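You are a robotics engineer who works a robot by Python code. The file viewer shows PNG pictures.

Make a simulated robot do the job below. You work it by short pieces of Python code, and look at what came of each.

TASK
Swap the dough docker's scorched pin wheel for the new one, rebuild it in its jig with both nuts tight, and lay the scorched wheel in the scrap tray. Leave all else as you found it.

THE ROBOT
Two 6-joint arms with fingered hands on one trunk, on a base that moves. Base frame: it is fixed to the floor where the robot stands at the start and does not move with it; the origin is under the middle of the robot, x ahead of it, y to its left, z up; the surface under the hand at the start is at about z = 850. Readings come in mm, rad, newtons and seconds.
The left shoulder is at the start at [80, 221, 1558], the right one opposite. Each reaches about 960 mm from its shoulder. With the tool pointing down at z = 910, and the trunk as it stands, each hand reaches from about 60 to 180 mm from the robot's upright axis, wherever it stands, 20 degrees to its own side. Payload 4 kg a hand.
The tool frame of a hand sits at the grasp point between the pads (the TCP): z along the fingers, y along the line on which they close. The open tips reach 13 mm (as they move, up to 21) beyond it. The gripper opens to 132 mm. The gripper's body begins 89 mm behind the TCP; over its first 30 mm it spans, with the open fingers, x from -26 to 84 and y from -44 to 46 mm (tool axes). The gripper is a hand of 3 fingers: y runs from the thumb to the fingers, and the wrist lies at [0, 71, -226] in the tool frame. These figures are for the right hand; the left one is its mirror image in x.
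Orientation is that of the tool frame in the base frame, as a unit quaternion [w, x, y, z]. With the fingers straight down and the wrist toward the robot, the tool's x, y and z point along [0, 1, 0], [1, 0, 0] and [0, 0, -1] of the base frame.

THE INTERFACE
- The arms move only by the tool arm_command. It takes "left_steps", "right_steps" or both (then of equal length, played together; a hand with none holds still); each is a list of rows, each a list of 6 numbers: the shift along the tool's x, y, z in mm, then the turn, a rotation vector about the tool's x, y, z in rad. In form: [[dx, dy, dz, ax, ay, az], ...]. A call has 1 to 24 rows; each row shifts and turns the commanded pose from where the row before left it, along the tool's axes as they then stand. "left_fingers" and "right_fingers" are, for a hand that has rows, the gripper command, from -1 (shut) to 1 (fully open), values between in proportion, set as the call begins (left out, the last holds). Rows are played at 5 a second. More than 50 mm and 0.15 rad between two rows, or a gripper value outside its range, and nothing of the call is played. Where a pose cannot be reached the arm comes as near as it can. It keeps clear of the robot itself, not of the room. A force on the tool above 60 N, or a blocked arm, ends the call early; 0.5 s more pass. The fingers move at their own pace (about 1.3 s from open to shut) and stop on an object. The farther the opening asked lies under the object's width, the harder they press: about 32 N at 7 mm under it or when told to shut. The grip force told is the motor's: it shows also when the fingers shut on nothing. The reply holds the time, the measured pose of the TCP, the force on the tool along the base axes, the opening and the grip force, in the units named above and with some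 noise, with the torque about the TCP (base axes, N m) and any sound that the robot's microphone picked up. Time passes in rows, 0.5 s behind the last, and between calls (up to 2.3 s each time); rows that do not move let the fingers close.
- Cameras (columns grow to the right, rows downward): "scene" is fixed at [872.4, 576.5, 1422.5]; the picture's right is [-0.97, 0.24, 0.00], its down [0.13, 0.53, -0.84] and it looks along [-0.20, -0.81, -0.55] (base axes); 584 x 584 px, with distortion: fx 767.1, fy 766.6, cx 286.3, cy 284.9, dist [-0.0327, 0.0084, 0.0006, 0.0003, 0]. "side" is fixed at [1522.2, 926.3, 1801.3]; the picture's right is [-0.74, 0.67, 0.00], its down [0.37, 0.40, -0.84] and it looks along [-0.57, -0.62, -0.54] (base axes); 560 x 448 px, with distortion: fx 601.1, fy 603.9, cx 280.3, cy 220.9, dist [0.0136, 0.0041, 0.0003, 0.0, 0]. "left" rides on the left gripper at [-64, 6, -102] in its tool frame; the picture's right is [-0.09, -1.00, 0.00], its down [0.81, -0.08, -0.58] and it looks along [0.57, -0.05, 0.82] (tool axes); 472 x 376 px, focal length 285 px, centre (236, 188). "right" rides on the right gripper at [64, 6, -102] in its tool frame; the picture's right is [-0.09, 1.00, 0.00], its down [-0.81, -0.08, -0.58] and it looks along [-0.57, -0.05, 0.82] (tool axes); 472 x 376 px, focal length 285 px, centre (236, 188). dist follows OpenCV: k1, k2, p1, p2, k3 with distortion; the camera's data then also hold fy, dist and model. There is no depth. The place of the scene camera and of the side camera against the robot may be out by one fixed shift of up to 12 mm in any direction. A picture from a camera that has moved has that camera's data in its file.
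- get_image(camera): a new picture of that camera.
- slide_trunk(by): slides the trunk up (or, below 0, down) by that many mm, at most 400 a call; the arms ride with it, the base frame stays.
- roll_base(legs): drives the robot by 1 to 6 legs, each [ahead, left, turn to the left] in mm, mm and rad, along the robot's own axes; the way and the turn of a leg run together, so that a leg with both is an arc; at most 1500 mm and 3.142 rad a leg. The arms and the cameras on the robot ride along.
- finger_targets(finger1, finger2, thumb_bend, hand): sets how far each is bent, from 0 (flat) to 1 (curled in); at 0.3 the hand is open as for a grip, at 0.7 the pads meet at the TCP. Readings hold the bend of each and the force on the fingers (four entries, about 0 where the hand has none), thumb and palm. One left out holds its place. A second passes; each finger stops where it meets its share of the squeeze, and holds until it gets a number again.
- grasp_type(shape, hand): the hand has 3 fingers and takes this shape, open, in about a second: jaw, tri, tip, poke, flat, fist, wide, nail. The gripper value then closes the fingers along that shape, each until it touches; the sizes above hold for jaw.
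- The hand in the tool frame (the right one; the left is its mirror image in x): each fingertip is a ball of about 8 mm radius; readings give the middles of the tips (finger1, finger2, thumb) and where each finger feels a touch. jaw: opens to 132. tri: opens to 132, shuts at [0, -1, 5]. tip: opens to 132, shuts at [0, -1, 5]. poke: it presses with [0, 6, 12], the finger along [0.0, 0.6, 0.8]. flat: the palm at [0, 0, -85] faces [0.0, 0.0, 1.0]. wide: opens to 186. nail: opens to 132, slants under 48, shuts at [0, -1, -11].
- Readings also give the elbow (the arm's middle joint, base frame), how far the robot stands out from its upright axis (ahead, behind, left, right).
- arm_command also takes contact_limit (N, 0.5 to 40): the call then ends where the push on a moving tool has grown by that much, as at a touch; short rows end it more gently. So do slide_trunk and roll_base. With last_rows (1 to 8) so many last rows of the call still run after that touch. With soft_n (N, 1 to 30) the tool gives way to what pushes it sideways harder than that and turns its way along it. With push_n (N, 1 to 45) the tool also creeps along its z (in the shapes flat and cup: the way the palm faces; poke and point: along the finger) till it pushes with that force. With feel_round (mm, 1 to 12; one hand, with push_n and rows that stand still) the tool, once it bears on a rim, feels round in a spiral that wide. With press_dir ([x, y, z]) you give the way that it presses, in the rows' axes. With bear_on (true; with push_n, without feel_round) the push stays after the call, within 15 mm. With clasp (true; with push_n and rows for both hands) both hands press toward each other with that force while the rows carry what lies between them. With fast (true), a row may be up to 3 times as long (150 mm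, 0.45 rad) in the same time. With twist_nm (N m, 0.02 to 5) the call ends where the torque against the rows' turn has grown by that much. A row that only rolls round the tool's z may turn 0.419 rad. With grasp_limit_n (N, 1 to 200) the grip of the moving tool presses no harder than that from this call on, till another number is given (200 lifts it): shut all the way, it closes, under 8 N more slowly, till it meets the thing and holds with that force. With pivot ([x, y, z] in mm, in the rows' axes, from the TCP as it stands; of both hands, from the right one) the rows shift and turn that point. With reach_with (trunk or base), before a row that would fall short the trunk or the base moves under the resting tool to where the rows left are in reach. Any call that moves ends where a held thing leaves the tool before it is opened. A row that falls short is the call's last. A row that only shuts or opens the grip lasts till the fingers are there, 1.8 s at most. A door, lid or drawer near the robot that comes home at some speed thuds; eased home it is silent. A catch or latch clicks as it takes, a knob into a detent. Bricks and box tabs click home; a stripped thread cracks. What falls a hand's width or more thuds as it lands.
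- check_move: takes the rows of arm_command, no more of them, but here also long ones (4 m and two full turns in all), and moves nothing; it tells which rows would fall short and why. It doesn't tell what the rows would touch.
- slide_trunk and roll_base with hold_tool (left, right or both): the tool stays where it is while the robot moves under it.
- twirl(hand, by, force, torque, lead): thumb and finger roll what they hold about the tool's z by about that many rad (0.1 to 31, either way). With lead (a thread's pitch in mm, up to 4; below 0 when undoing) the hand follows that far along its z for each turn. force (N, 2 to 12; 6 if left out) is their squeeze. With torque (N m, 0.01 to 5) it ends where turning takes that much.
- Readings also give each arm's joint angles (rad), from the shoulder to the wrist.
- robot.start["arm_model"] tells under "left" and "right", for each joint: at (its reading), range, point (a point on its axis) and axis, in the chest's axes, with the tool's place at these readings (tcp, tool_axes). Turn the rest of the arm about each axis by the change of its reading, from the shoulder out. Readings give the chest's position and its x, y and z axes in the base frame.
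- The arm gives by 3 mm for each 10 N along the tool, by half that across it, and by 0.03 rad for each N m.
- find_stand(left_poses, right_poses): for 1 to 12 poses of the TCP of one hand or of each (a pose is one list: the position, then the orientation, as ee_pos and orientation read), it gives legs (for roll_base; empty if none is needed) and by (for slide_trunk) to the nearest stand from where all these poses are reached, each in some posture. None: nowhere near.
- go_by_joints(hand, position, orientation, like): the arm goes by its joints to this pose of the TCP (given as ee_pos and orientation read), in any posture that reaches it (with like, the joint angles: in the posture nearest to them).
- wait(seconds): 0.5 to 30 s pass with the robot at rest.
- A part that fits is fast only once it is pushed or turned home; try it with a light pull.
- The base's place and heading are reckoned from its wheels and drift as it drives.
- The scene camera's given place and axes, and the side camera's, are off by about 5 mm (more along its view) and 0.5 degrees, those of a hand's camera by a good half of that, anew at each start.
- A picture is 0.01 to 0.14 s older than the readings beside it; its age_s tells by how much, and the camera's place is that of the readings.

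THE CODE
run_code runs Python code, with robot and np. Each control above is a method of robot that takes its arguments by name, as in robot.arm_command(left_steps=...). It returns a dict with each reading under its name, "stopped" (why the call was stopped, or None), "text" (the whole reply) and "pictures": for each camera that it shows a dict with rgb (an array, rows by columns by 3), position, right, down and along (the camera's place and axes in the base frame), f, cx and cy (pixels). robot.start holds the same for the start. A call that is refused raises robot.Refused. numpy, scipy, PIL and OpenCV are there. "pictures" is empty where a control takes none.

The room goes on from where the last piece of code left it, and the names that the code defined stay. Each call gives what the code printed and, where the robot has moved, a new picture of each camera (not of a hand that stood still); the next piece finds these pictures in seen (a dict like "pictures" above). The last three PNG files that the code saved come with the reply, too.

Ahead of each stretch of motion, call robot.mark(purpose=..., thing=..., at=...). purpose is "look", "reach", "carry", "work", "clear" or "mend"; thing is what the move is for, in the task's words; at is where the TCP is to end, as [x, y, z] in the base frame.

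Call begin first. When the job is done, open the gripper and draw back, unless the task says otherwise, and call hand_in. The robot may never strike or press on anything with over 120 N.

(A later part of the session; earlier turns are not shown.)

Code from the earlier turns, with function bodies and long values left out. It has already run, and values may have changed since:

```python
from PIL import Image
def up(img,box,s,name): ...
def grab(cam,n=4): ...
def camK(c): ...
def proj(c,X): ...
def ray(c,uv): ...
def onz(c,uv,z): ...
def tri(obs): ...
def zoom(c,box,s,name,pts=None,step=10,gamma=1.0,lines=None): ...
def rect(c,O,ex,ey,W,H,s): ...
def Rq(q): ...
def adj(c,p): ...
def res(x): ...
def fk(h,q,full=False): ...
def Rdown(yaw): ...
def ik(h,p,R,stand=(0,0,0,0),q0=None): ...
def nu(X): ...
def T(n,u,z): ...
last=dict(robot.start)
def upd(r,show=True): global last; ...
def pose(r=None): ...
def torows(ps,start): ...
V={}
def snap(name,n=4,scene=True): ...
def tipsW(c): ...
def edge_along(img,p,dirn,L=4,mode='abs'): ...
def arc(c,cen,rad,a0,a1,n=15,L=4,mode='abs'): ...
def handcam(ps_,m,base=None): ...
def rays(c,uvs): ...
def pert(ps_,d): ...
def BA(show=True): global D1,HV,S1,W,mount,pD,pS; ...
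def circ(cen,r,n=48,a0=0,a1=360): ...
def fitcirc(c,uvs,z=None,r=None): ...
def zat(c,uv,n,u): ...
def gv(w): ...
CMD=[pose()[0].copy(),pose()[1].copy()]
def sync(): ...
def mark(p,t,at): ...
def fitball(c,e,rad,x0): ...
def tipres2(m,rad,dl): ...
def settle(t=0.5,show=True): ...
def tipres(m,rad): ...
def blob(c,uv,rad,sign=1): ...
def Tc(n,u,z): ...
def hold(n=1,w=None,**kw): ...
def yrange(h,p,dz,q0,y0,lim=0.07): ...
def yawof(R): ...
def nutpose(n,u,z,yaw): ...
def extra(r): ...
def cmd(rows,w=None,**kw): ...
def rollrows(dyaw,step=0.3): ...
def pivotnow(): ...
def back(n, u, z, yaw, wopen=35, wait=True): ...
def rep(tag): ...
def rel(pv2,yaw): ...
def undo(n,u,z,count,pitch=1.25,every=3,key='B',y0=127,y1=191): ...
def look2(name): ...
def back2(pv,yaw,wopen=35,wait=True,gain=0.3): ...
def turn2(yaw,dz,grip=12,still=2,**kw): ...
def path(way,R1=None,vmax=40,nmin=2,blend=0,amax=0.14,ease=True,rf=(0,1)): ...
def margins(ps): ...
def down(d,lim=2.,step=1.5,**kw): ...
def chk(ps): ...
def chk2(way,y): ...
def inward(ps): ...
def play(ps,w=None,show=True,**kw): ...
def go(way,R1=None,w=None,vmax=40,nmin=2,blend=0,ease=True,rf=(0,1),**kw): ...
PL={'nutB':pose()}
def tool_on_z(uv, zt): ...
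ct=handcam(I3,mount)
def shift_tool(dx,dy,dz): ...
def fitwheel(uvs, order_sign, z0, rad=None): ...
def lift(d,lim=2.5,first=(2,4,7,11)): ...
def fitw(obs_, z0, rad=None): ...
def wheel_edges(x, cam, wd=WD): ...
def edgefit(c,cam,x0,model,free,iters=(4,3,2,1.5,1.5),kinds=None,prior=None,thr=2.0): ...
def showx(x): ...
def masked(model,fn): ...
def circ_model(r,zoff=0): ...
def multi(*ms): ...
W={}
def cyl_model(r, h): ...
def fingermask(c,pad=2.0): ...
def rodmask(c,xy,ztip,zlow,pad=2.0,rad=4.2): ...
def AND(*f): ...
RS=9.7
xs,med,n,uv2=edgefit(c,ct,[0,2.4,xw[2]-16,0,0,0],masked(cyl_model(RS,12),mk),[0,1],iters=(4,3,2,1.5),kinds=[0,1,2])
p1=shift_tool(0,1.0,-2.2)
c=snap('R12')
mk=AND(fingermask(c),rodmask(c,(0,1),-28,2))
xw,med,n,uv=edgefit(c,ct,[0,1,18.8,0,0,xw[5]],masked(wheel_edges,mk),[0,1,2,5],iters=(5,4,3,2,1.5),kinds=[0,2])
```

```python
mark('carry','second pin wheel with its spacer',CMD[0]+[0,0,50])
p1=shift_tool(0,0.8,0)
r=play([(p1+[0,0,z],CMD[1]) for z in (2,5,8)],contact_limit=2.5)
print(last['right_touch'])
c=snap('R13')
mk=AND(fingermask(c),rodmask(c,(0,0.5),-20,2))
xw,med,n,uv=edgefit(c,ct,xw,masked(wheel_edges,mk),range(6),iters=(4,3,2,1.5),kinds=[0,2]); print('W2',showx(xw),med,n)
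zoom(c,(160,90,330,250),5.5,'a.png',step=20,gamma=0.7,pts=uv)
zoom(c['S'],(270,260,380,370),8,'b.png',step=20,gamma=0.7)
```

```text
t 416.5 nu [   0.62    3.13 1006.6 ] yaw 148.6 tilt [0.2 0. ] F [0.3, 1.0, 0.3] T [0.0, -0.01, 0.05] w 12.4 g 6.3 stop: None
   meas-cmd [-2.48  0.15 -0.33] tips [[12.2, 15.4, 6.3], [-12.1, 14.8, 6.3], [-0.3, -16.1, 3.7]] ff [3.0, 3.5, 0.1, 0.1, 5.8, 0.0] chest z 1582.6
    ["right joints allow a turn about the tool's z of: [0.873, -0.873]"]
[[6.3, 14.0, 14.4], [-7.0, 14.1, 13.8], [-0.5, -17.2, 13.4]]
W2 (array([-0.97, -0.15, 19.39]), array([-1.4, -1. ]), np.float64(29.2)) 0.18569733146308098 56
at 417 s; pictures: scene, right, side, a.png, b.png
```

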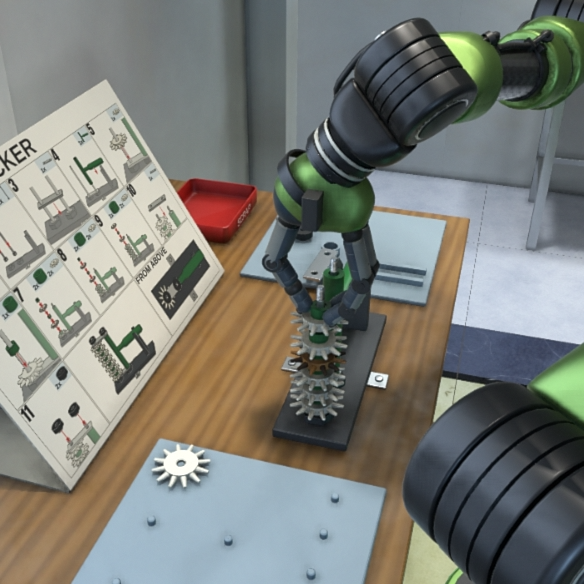

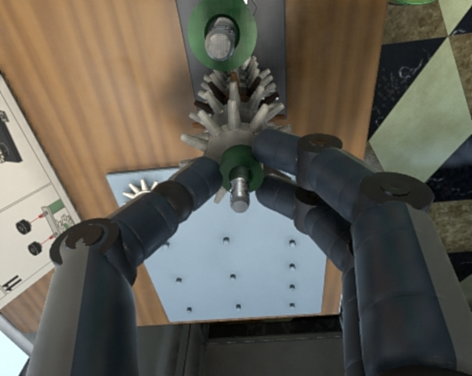

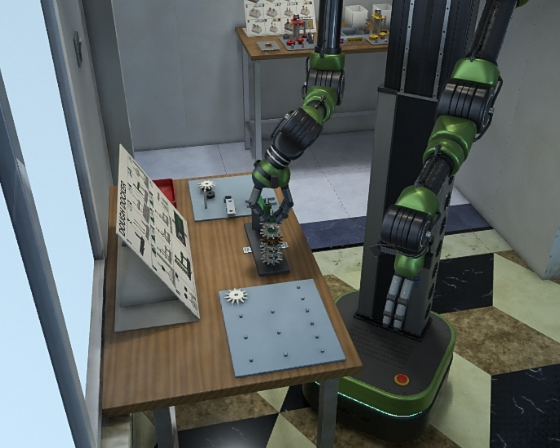

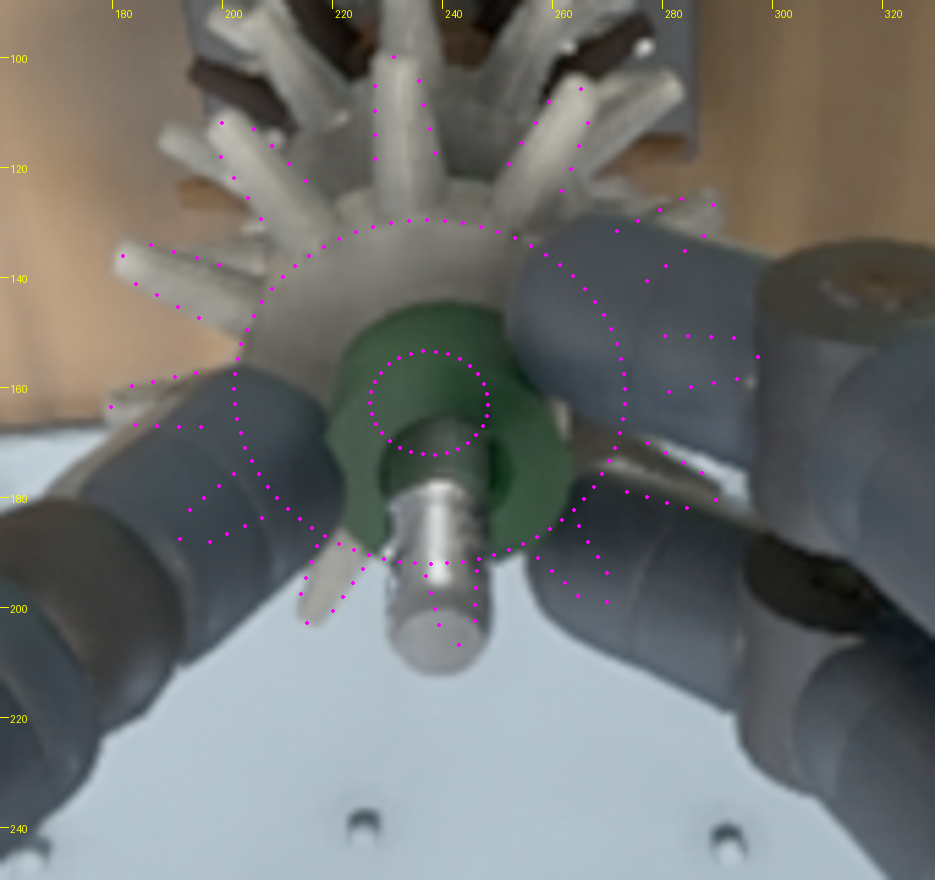

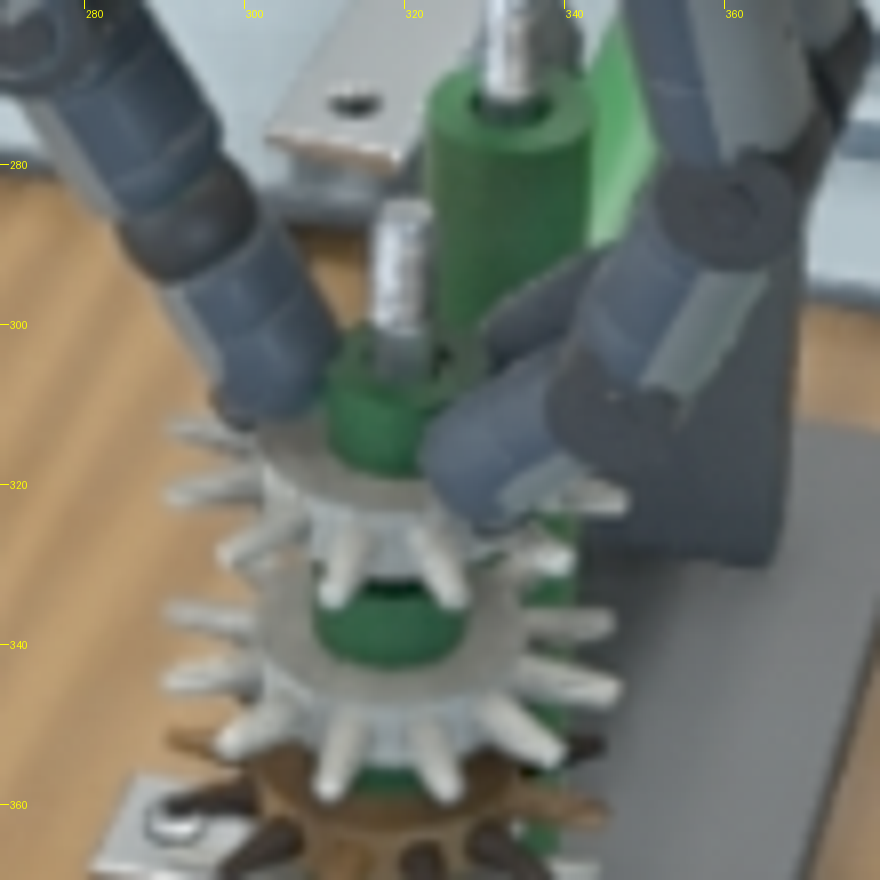

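```python
import cv2
def shiftof(a,b,box):
    A=cv2.resize(a['rgb'].astype(np.float32).mean(2),None,fx=4,fy=4,interpolation=cv2.INTER_CUBIC); B=cv2.resize(b['rgb'].astype(np.float32).mean(2),None,fx=4,fy=4,interpolation=cv2.INTER_CUBIC)
    x0,y0,x1,y1=[4*k for k in box]; m=16
    res=cv2.matchTemplate(B[y0-m:y1+m,x0-m:x1+m],A[y0:y1,x0:x1],cv2.TM_CCOEFF_NORMED); _,mx,_,l=cv2.minMaxLoc(res)
    return (l[0]-m)/4,(l[1]-m)/4,round(mx,2)
for a,b in(('R11','R12'),('R12','R13')): print([shiftof(V[a],V[b],bx) for bx in((210,190,226,207),(179,131,196,144),(224,118,242,134))])
r=play([(CMD[0]+[0,0,z],CMD[1]) for z in (4,9,14,19,24,29,34,39,43,46)],contact_limit=2.5)
print(last['right_touch'])
c=snap('R14')
print([shiftof(V['R13'],c,bx) for bx in((210,190,226,207),(179,131,196,144),(224,118,242,134))])
zoom(c,(160,90,330,250),5.5,'a.png',step=20,gamma=0.7)
zoom(c['S'],(270,230,380,340),8,'b.png',step=20,gamma=0.7)
```

```text
[(0.0, 0.0, 1.0), (0.0, 0.0, 0.99), (0.0, 0.0, 0.99)]
[(0.25, -0.25, 0.99), (0.0, 0.0, 0.99), (-0.25, -0.25, 0.96)]
t 419.1 nu [   3.44    2.45 1052.5 ] yaw 148.7 tilt [0.2 0. ] F [0.3, -0.5, -0.9] T [-0.02, -0.01, 0.02] w 12.4 g 6.1 stop: None
   meas-cmd [ 0.34 -0.53 -0.43] tips [[12.2, 15.4, 6.3], [-12.1, 14.8, 6.3], [-0.3, -16.1, 3.7]] ff [2.9, 3.5, 0.1, 0.0, 5.8, 0.0] chest z 1582.6
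    ["right joints allow a turn about the tool's z of: [0.698, -0.873]"]
[[6.6, 13.9, 14.2], [-6.8, 13.8, 13.5], [-0.4, -16.6, 14.3]]
[(-0.25, 0.25, 0.99), (-0.25, -0.5, 0.77), (0.25, -3.75, 0.87)]
at 419 s; pictures: scene, right, side, a.png, b.png
```

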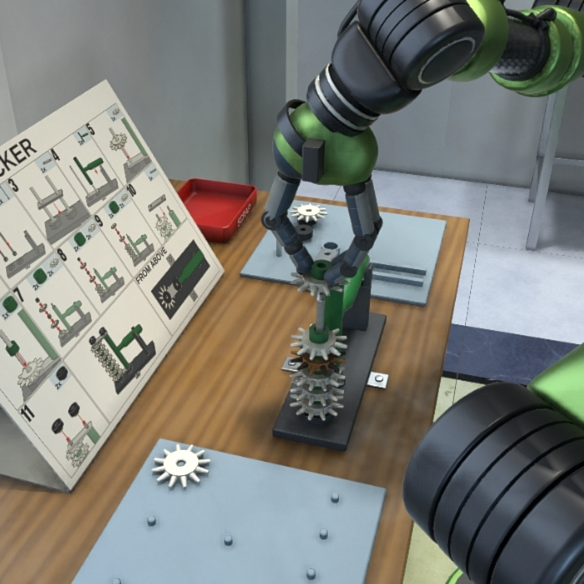

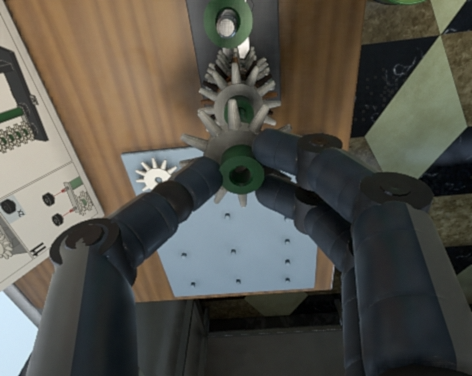

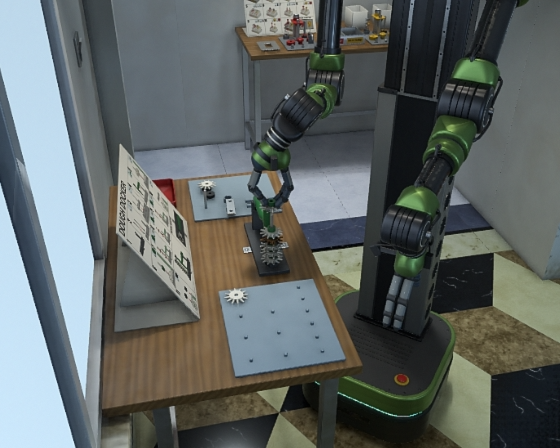

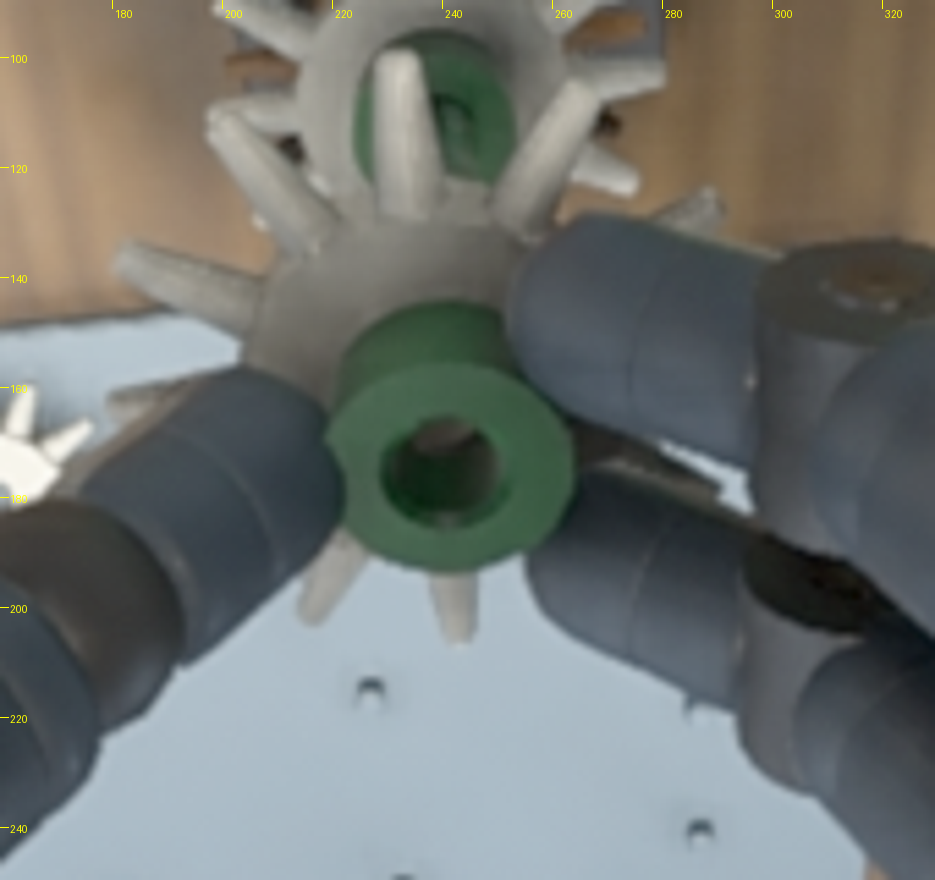

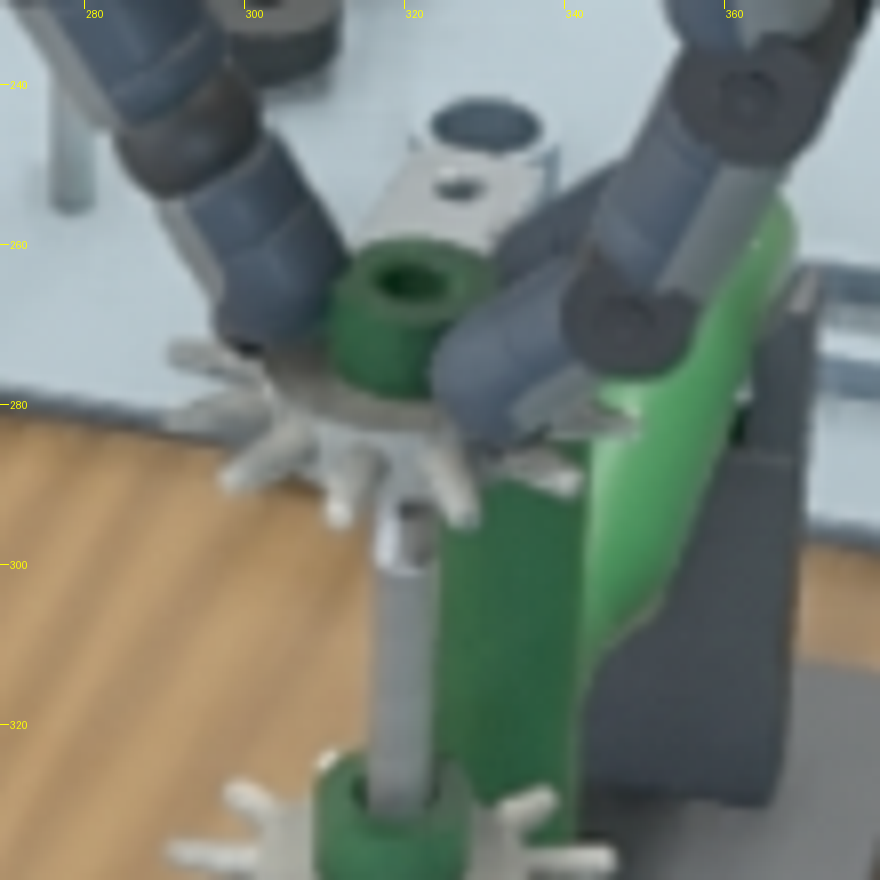

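```python
PL['P2_on']=(CMD[0].copy(),CMD[1].copy())
tgt=T(118,-85,882)
mark('carry','second pin wheel with its spacer',tgt-[0,0,8])
r=go([T(12,0,1060),T(75,-40,1052),T(115,-80,985),tgt+[0,0,30],tgt],vmax=30,blend=25)
r=down(12,lim=1.2,step=1.5)
print(last['right_touch'])
c=snap('R15')
zoom(c,(140,70,350,270),4.5,'a.png',step=20,gamma=0.7)
q=proj(c['S'],np.array([tgt]))[0]
zoom(c['S'],(int(q[0])-60,int(q[1])-50,int(q[0])+60,int(q[1])+60),7,'b.png',step=20,gamma=0.7)
```

```text
t 422.1 nu [116.19 -85.45 881.2 ] yaw 148.6 tilt [0.2 0. ] F [0.8, -0.5, -0.1] T [-0.02, -0.01, 0.0] w 12.4 g 6.2 stop: None
   meas-cmd [-1.81 -0.45 -0.8 ] tips [[12.2, 15.4, 6.3], [-12.1, 14.8, 6.3], [-0.3, -16.1, 3.7]] ff [3.1, 3.4, 0.0, 0.0, 5.9, 0.0] chest z 1582.6
    ["right joints allow a turn about the tool's z of: [5.411, -0.524]"]
t 424.4 nu [116.77 -84.66 871.8 ] yaw 148.7 tilt [0.2 0. ] F [-0.3, -0.3, 0.2] T [0.0, -0.03, -0.02] w 12.4 g 6.1 stop: stopped in row 8 (right hand): the force on the tool changed by as much as was asked; the commanded pose now lies on the row's line, as far along as the tool got
   meas-cmd [0. 0. 0.] tips [[12.2, 15.4, 6.3], [-12.1, 14.8, 6.3], [-0.2, -14.7, 4.1]] ff [3.4, 3.7, 0.0, 0.0, 6.1, 0.0] chest z 1582.6
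    ["right joints allow a turn about the tool's z of: [5.411, -0.524]", "stopped in row 8 (right hand): the force on the tool changed by as much as was asked; the commanded pose now lies on the row's line, as far along as the tool got"]
[[6.7, 14.3, 14.6], [-7.5, 13.7, 13.6], [-0.5, -17.0, 14.1]]
at 424 s; pictures: scene, right, side, a.png, b.png
```

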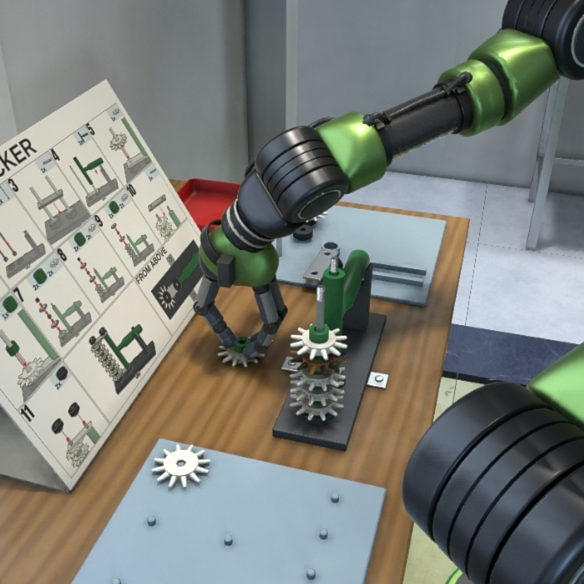

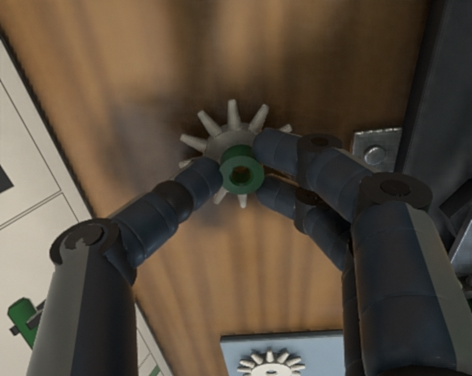

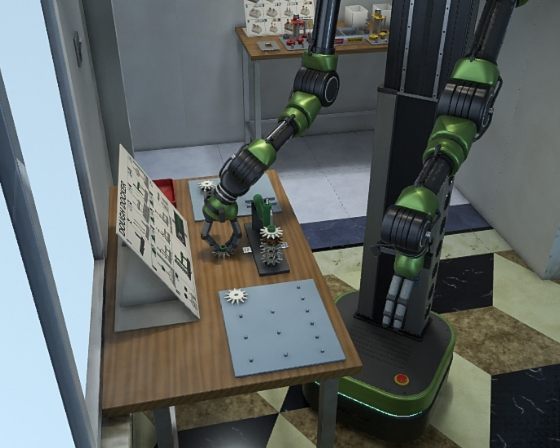

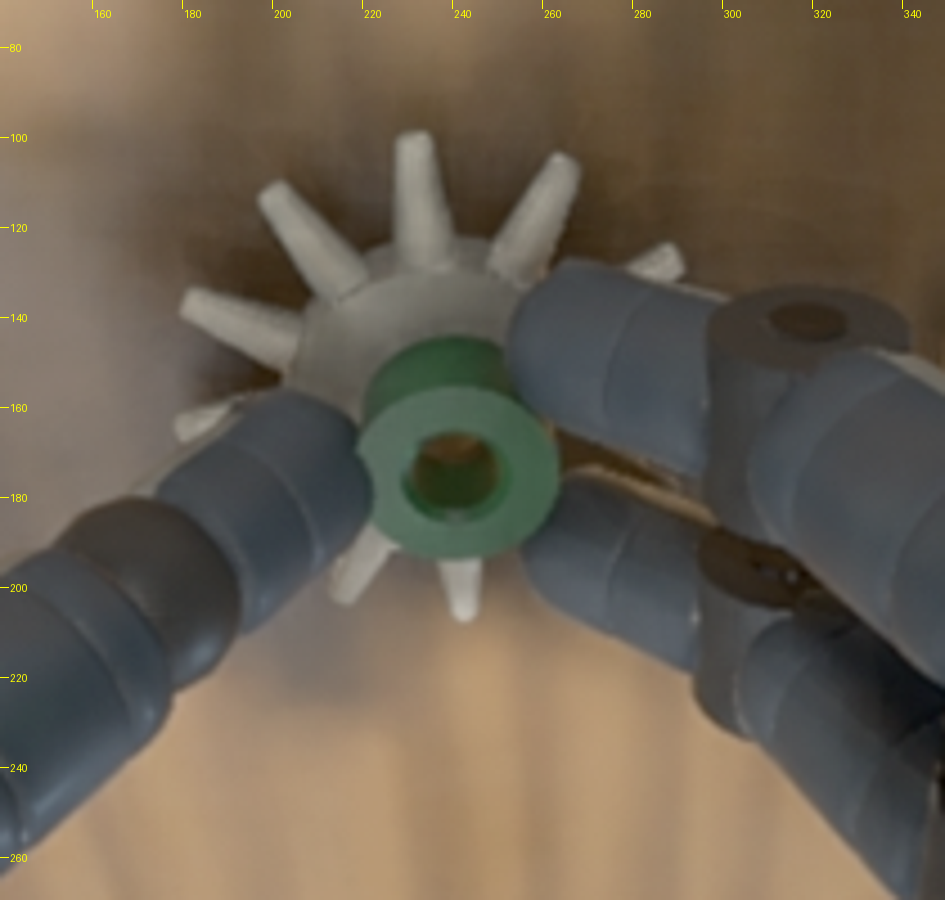

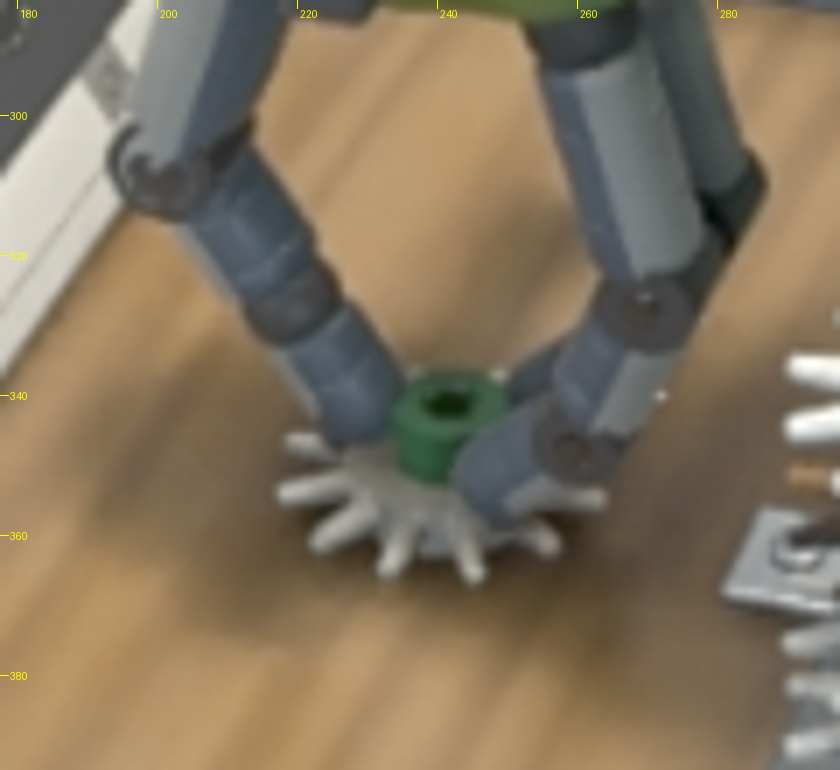

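```python
PL['P2']=(CMD[0].copy(),CMD[1].copy())
mark('clear','second pin wheel with its spacer',CMD[0]+[0,0,25])
r=play([(CMD[0]+[0,0,z],CMD[1]) for z in (0.3,1,3,8,16,25)],w=26)
c=snap('R16')
mk=fingermask(c)
xw,med,n,uv=edgefit(c,ct,[-0.5,0,43,0,0,np.radians(-1)],masked(wheel_edges,mk),[0,1,2,5],iters=(5,4,3,2,1.5),kinds=[0,2]); print('W2',showx(xw),med,n)
xs,med,n,uv2=edgefit(c,ct,[-0.5,1,xw[2]-16,0,0,0],masked(cyl_model(RS,12),mk),[0,1],iters=(4,3,2,1.5),kinds=[0,1,2]); print('S1',xs.round(2),med,n)
p,R=c['pose']; W['W2']=(p+R@xw[:3],yawof(R)-((np.degrees(xw[5])+15)%30-15)); print(nu(W['W2'][0]),W['W2'][1])
zoom(c,(160,70,330,230),5.5,'a.png',step=20,gamma=0.7,pts=np.r_[uv,uv2])
R1=Rdown(149.7); tgt=T(1.5,2.0,998)
mark('reach','third pin wheel with its spacer',tgt-[0,0,20])
r=go([CMD[0]+[0,0,40],T(95,-55,1030),T(50,-22,1062),T(6,0,1060),tgt+[0,0,40],tgt],R1,vmax=40,blend=16)
c=snap('R17'); p,R=c['pose']; z2=p[2]-959.7
mk=AND(fingermask(c),rodmask(c,(0,0.3),p[2]-1026,z2-16))
xw,med,n,uv=edgefit(c,ct,[0,0.3,z2,0,0,0],masked(wheel_edges,mk),[0,1,2,5],iters=(5,4,3,2,1.5),kinds=[0,2]); print('W3',showx(xw),med,n,nu(p+R@xw[:3]))
xs,med,n,uv2=edgefit(c,ct,[0,0.3,xw[2]-16,0,0,0],masked(cyl_model(RS,12),mk),[0,1],iters=(4,3,2,1.5),kinds=[0,1,2]); print('S2',xs.round(2),med,n)
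zoom(c,(160,70,330,230),5.5,'b.png',step=20,gamma=0.7,pts=np.r_[uv,uv2])
```

```text
t 426.8 nu [115.91 -85.96 896.2 ] yaw 148.6 tilt [0.2 0. ] F [-0.1, 0.9, -1.1] T [0.0, -0.04, 0.01] w 26.4 g 0.1 stop: None
   meas-cmd [-0.86 -1.31 -0.6 ] tips [[12.1, 20.6, 5.3], [-11.2, 20.6, 4.7], [-0.6, -23.1, 3.7]] ff [0.0, 0.0, 0.1, 0.1, 0.0, 0.0] chest z 1582.6
    ["right joints allow a turn about the tool's z of: [5.411, -0.524]"]
W2 (array([ 1.04, -0.55, 40.36]), array([0., 0.]), np.float64(29.3)) 0.14237938447955067 140
S1 [ 1.39  0.86 24.36  0.    0.    0.  ] 0.1587262718978848 60
[116.54 -86.98 855.84] 149.2458682054918
t 429.6 nu [  3.17   3.1  997.5 ] yaw 149.5 tilt [-0.1 -0.2] F [0.8, 0.1, 0.2] T [-0.03, 0.03, 0.01] w 26.4 g 0.1 stop: None
   meas-cmd [ 1.67  1.1  -0.5 ] tips [[12.1, 20.6, 5.3], [-11.2, 20.6, 4.7], [-0.6, -23.1, 3.7]] ff [0.0, 0.1, 0.0, 0.0, 0.1, 0.0] chest z 1582.7
    ["right joints allow a turn about the tool's z of: [0.873, -0.873]"]
W3 (array([ 0.72,  0.54, 37.09]), array([0., 0.]), np.float64(29.7)) 0.1535008995915309 118 [  2.55   2.26 960.41]
S2 [ 0.84  0.57 21.09  0.    0.    0.  ] 0.09439733417511423 50
at 430 s; pictures: scene, right, side, a.png, b.png
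```

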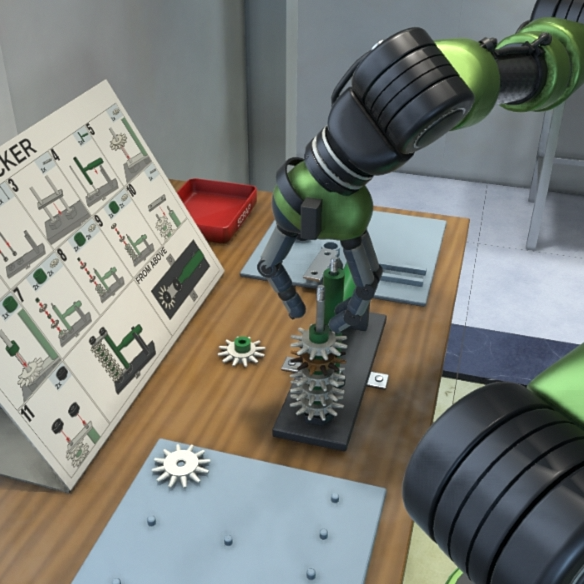

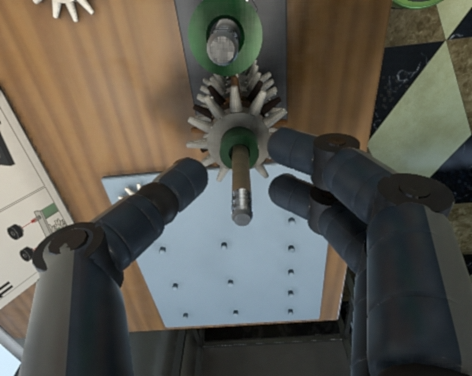

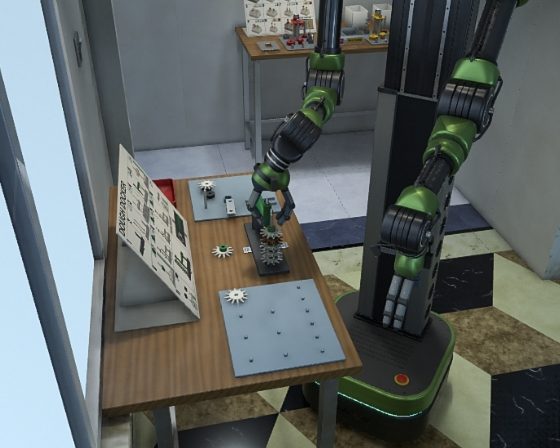

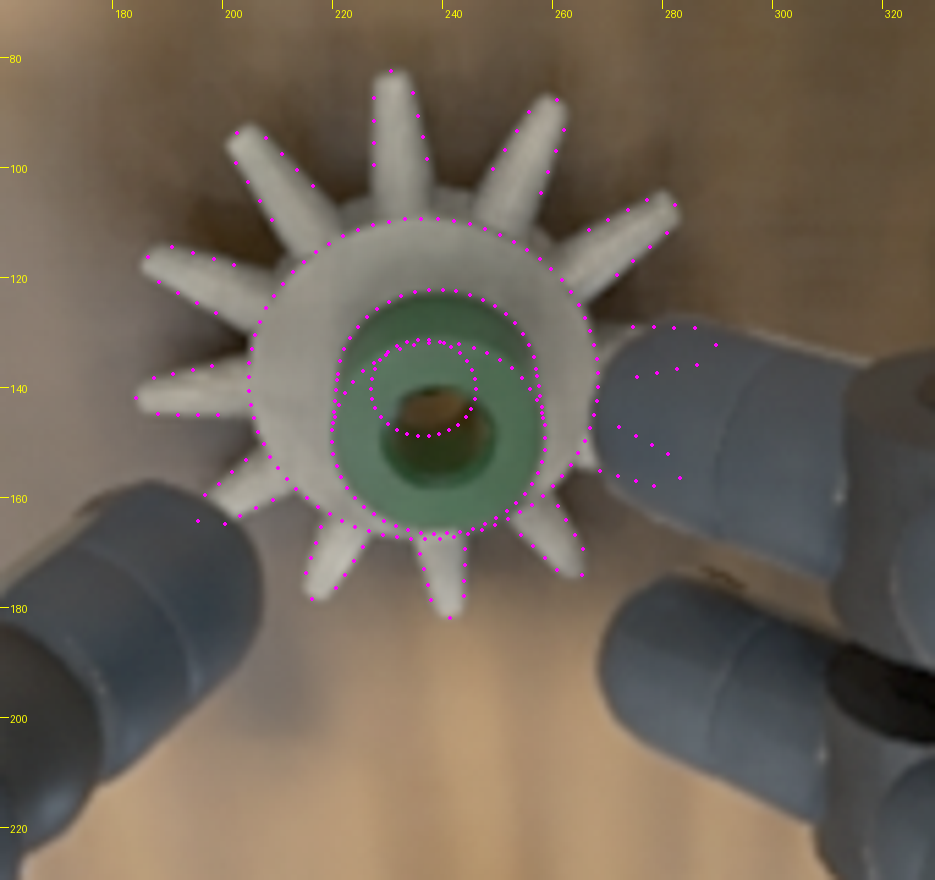

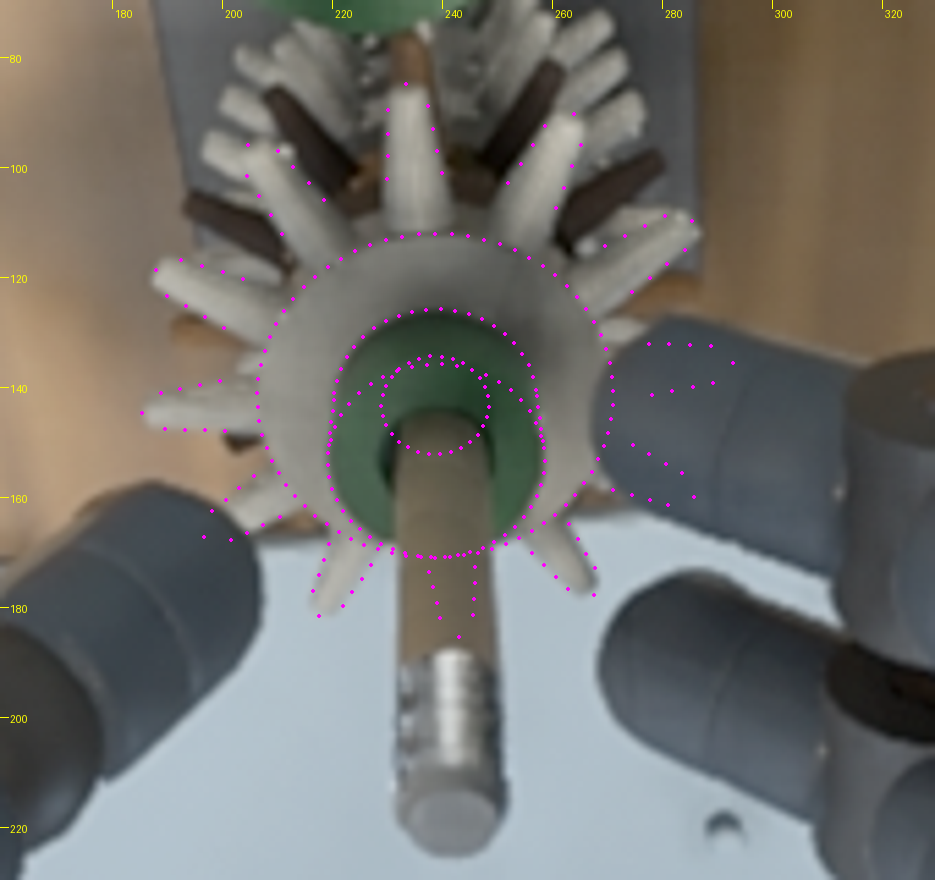

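```python
p1=shift_tool(xw[0]+0.2,xw[1]+0.2,xw[2]-16.8)
r=go(p1,nmin=4,contact_limit=2.0)
r=hold(3,w=0,grasp_limit_n=6); print(last['right_touch'])
c=snap('R18')
print([shiftof(V['R11'],c,bx) for bx in((210,190,226,207),(179,131,196,144),(224,118,242,134))])
zoom(c,(160,90,330,250),5.5,'a.png',step=20,gamma=0.7)
zoom(c['S'],(270,270,380,380),8,'b.png',step=20,gamma=0.7)
```

```text
t 431.0 nu [ -0.24   0.21 978.3 ] yaw 149.6 tilt [-0.1 -0.2] F [0.2, -0.9, 0.0] T [0.04, 0.0, 0.0] w 26.4 g 0.0 stop: None
   meas-cmd [-0.99 -0.87  0.59] tips [[12.1, 20.6, 5.3], [-11.2, 20.6, 4.7], [-0.6, -23.1, 3.7]] ff [0.1, 0.1, 0.1, 0.1, 0.1, 0.0] chest z 1582.6
    ["right joints allow a turn about the tool's z of: [1.047, -0.873]"]
t 432.7 nu [  0.05   0.72 978.  ] yaw 149.6 tilt [-0.1 -0.2] F [0.4, -0.7, 1.6] T [0.04, 0.01, 0.01] w 8.3 g 3.9 stop: None
   meas-cmd [-0.71 -0.36  0.29] tips [[13.2, 5.0, 4.1], [-11.8, 13.6, 4.6], [0.5, -13.9, 3.7]] ff [1.0, 3.8, 0.0, 0.0, 3.6, 0.0] chest z 1582.7
    ["right joints allow a turn about the tool's z of: [1.047, -0.873]"]
[[7.2, 2.3, 8.8], [-10.4, 10.3, 7.4], [-1.6, -9.7, 6.0]]
[(1.5, 2.0, 0.86), (4.0, 4.0, 0.33), (4.0, 3.5, 0.6)]
at 433 s; pictures: scene, right, side, a.png, b.png
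```

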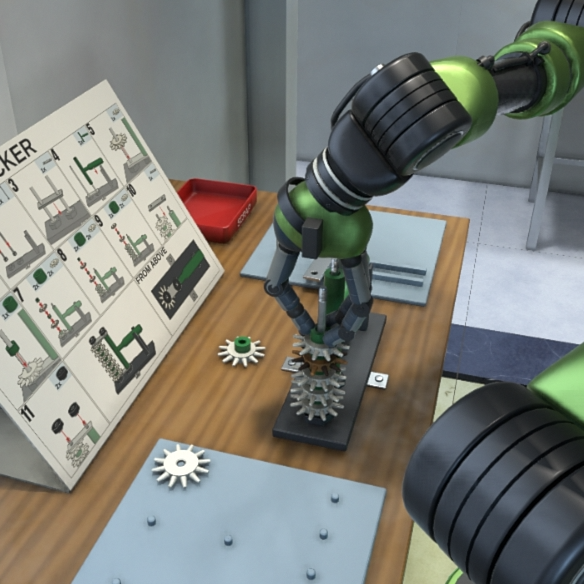

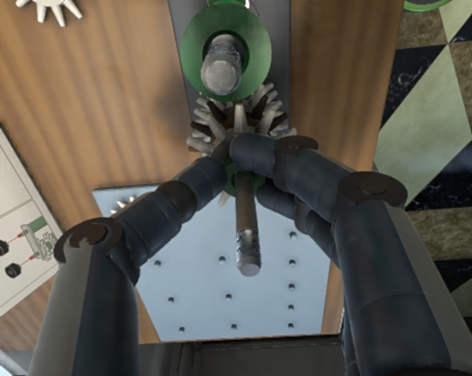

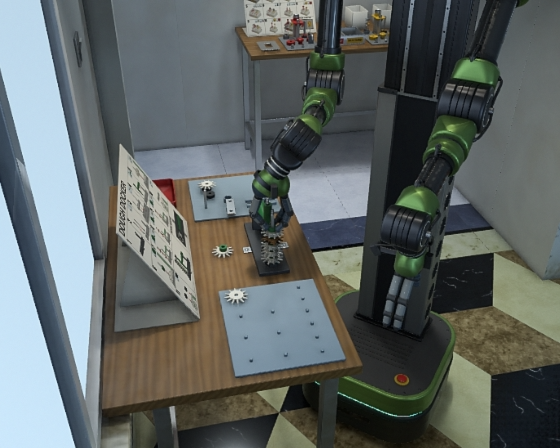

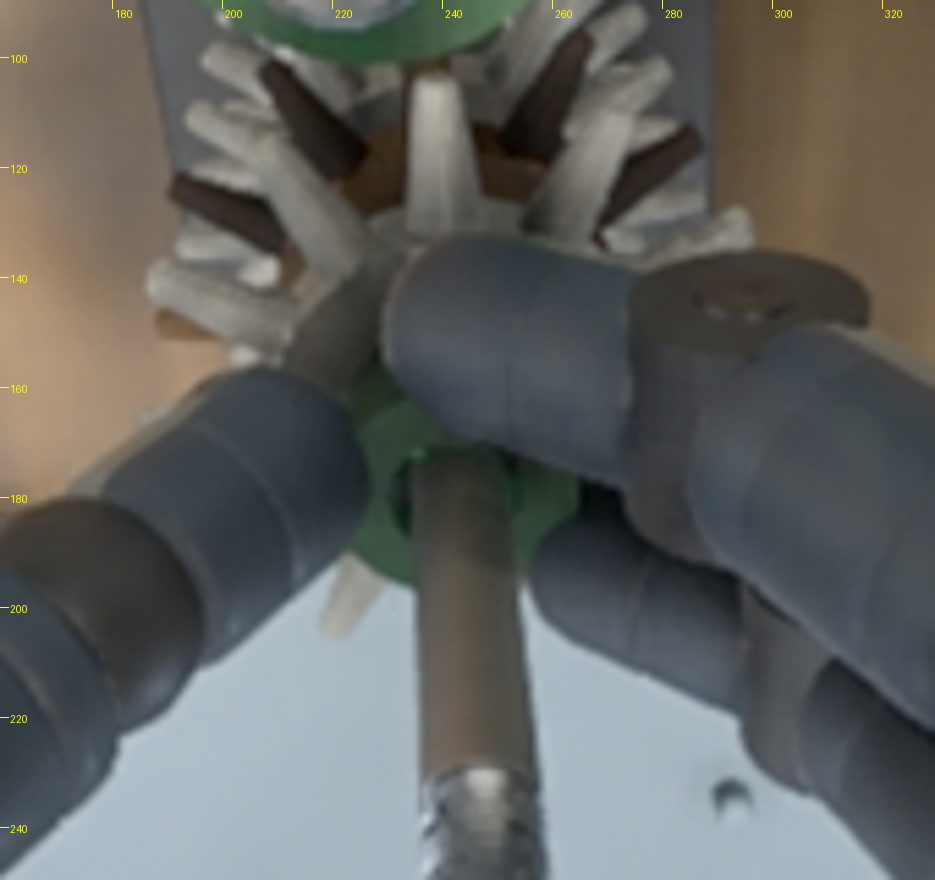

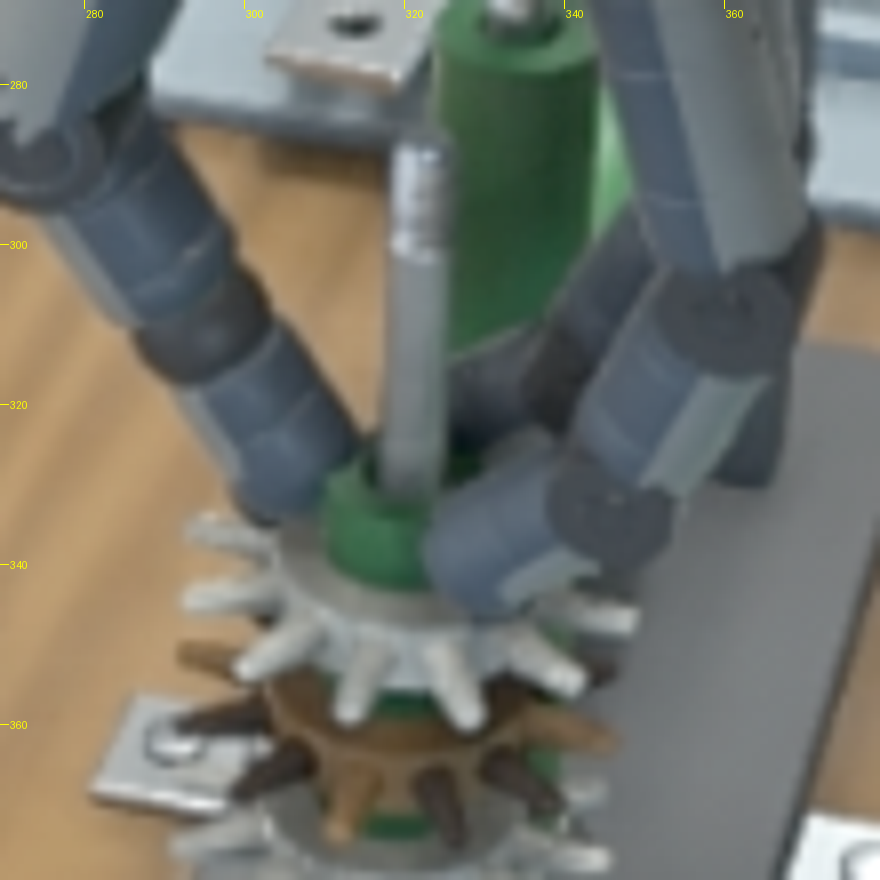

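```python
mark('mend','third pin wheel with its spacer',CMD[0]-[0,0,1.5])
r=hold(2,w=21)
settle()
c=snap('R19')
mk=AND(fingermask(c),rodmask(c,(0,0.3),-48,2))
xw,med,n,uv=edgefit(c,ct,[0,0.3,17.5,0,0,0],masked(wheel_edges,mk),[0,1,2,5],iters=(5,4,3,2,1.5),kinds=[0,2]); print('W3',showx(xw),med,n)
xs,med,n,uv2=edgefit(c,ct,[0,0.3,xw[2]-16,0,0,0],masked(cyl_model(RS,12),mk),[0,1],iters=(4,3,2,1.5),kinds=[0,1,2]); print('S2',xs.round(2),med,n)
zoom(c,(160,90,330,250),5.5,'a.png',step=20,gamma=0.7,pts=np.r_[uv,uv2])
zoom(c['S'],(270,270,380,380),8,'b.png',step=20,gamma=0.7)
```

```text
t 434.0 nu [  0.84   0.95 977.7 ] yaw 149.6 tilt [-0.1 -0.2] F [-0.3, -0.1, -0.2] T [-0.03, 0.0, 0.03] w 22.8 g 0.1 stop: None
   meas-cmd [ 0.09 -0.13 -0.01] tips [[12.3, 17.9, 5.0], [-11.3, 20.1, 4.6], [-0.2, -18.7, 4.2]] ff [0.0, 0.0, 0.1, 0.0, 0.1, 0.0] chest z 1582.6
    ["right joints allow a turn about the tool's z of: [1.047, -0.873]"]
t 434.5 nu [  0.84   0.95 977.7 ] yaw 149.6 tilt [-0.1 -0.2] F [0.5, -0.5, -0.7] T [0.06, 0.0, 0.0] w 22.8 g 0.1 stop: None
   meas-cmd [ 0.09 -0.13 -0.01] tips [[11.9, 18.9, 4.9], [-11.7, 19.4, 4.8], [-0.2, -18.7, 4.2]] [0.63, 0.64, 0.63] ff [0.0, 0.1, 0.0, 0.1, 0.0, 0.0]
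W3 (array([-0.24,  0.89, 15.53]), array([0., 0.]), np.float64(29.9)) 0.2218878507514796 71
S2 [-0.68  0.61 -0.47  0.    0.    0.  ] 0.30298681827131557 45
at 435 s; pictures: scene, right, side, a.png, b.png
```

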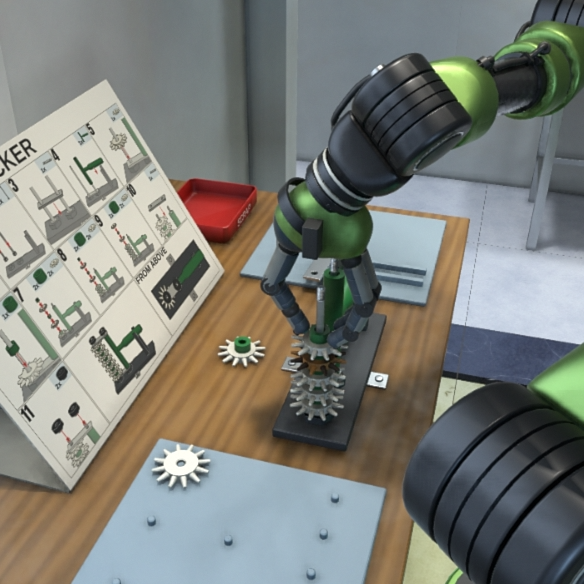

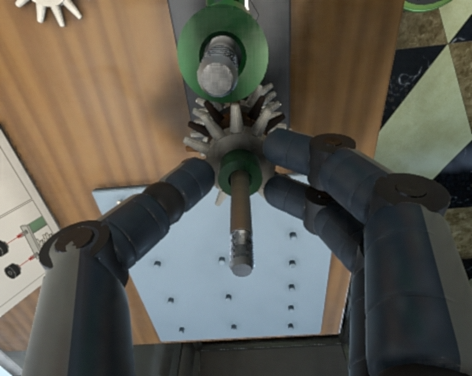

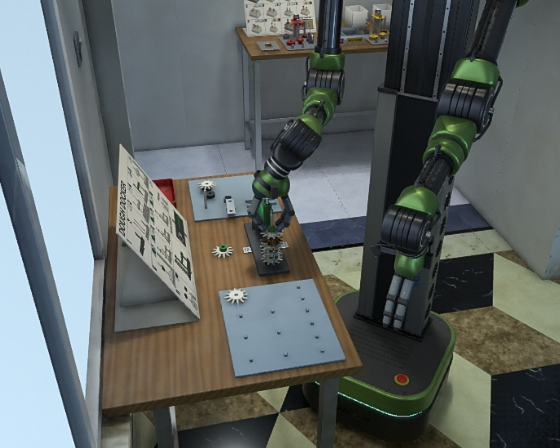

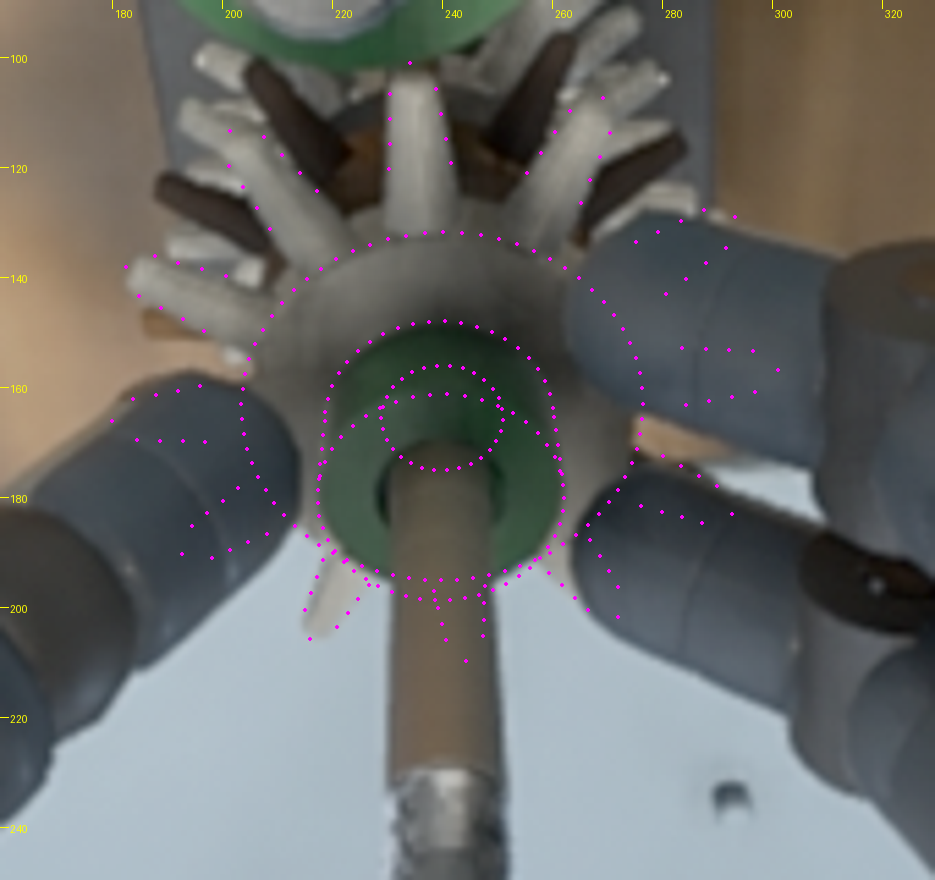

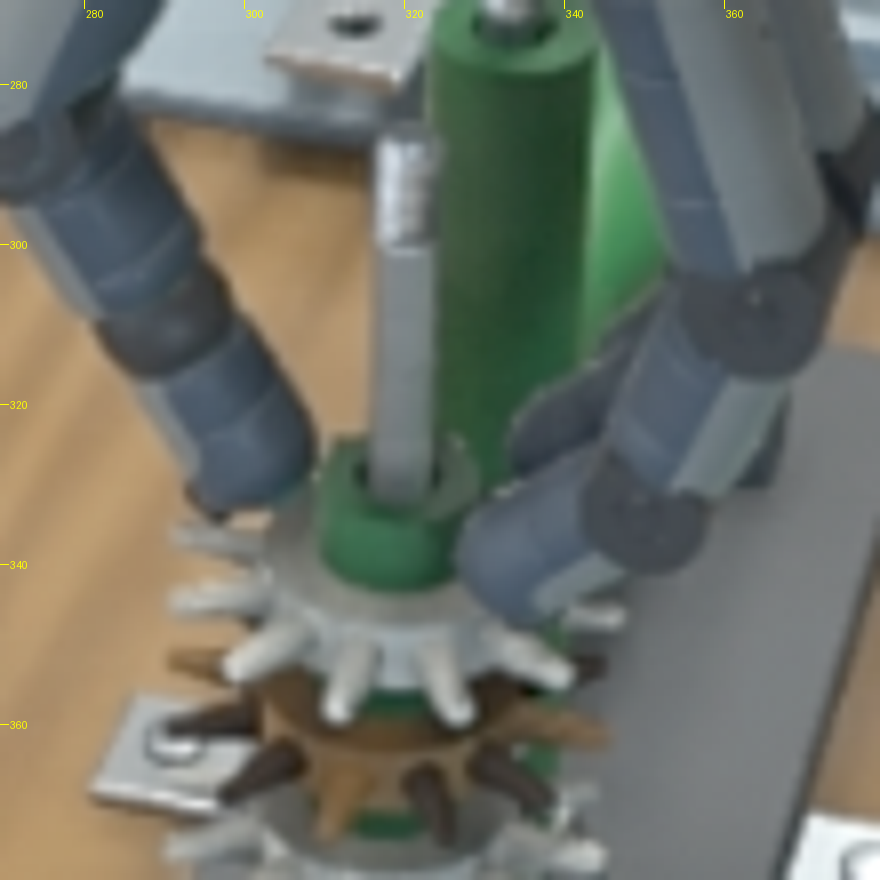

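```python
for nm,zp in(('R10',979.8),('R11',979.8),('R19',959.8)):
    cc=V[nm]; p,R=cc['pose']; z=p[2]-zp
    mk=AND(fingermask(cc),rodmask(cc,(0,0.5),p[2]-1026,2))
    a,med,n,uv=edgefit(cc,ct,[0,0.3,z,0,0,0],masked(wheel_edges,mk),[0,1,5],iters=(5,4,3,2,1.5),kinds=[0,2])
    b,med2,n2,uv2=edgefit(cc,ct,[0,0.3,z-16,0,0,0],masked(cyl_model(RS,12),mk),[0,1,2],iters=(4,3,2,1.5),kinds=[0,1,2])
    print(nm,nu(p),showx(a),round(med,2),n,b[:3].round(2),round(med2,2))
print(tool_on_z((243.5,217),997.6-1026),tool_on_z((241.5,269),977.7-1026))
im=Image.new('RGB',(1000,900))
for i,(nm,dy) in enumerate((('R10',0),('R11',0),('R18',17),('R19',17))):
    im.paste(zoom(V[nm]['S'],(280,295+dy,360,365+dy),6.25,'t.png',step=0,gamma=0.7),((i%2)*500,(i//2)*450))
im.save('a.png')
```

```text
R10 [  3.23   3.6  997.6 ] (array([ 0.58,  1.5 , 17.8 ]), array([0., 0.]), np.float64(28.9)) 0.3 97 [0.35 1.43 2.45] 0.17
R11 [  3.39   3.92 997.7 ] (array([-0.04,  0.04, 17.9 ]), array([0., 0.]), np.float64(29.3)) 0.21 61 [ 1.31  1.44 -0.53] 0.17
R19 [  0.84   0.95 977.7 ] (array([-1.88,  0.68, 17.9 ]), array([0., 0.]), np.float64(30.0)) 0.22 70 [-2.27  0.62  2.43] 0.11
[  2.68   1.93 -28.4 ] [ -0.19   0.69 -48.3 ]
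at 435 s; pictures: t.png, a.png
```

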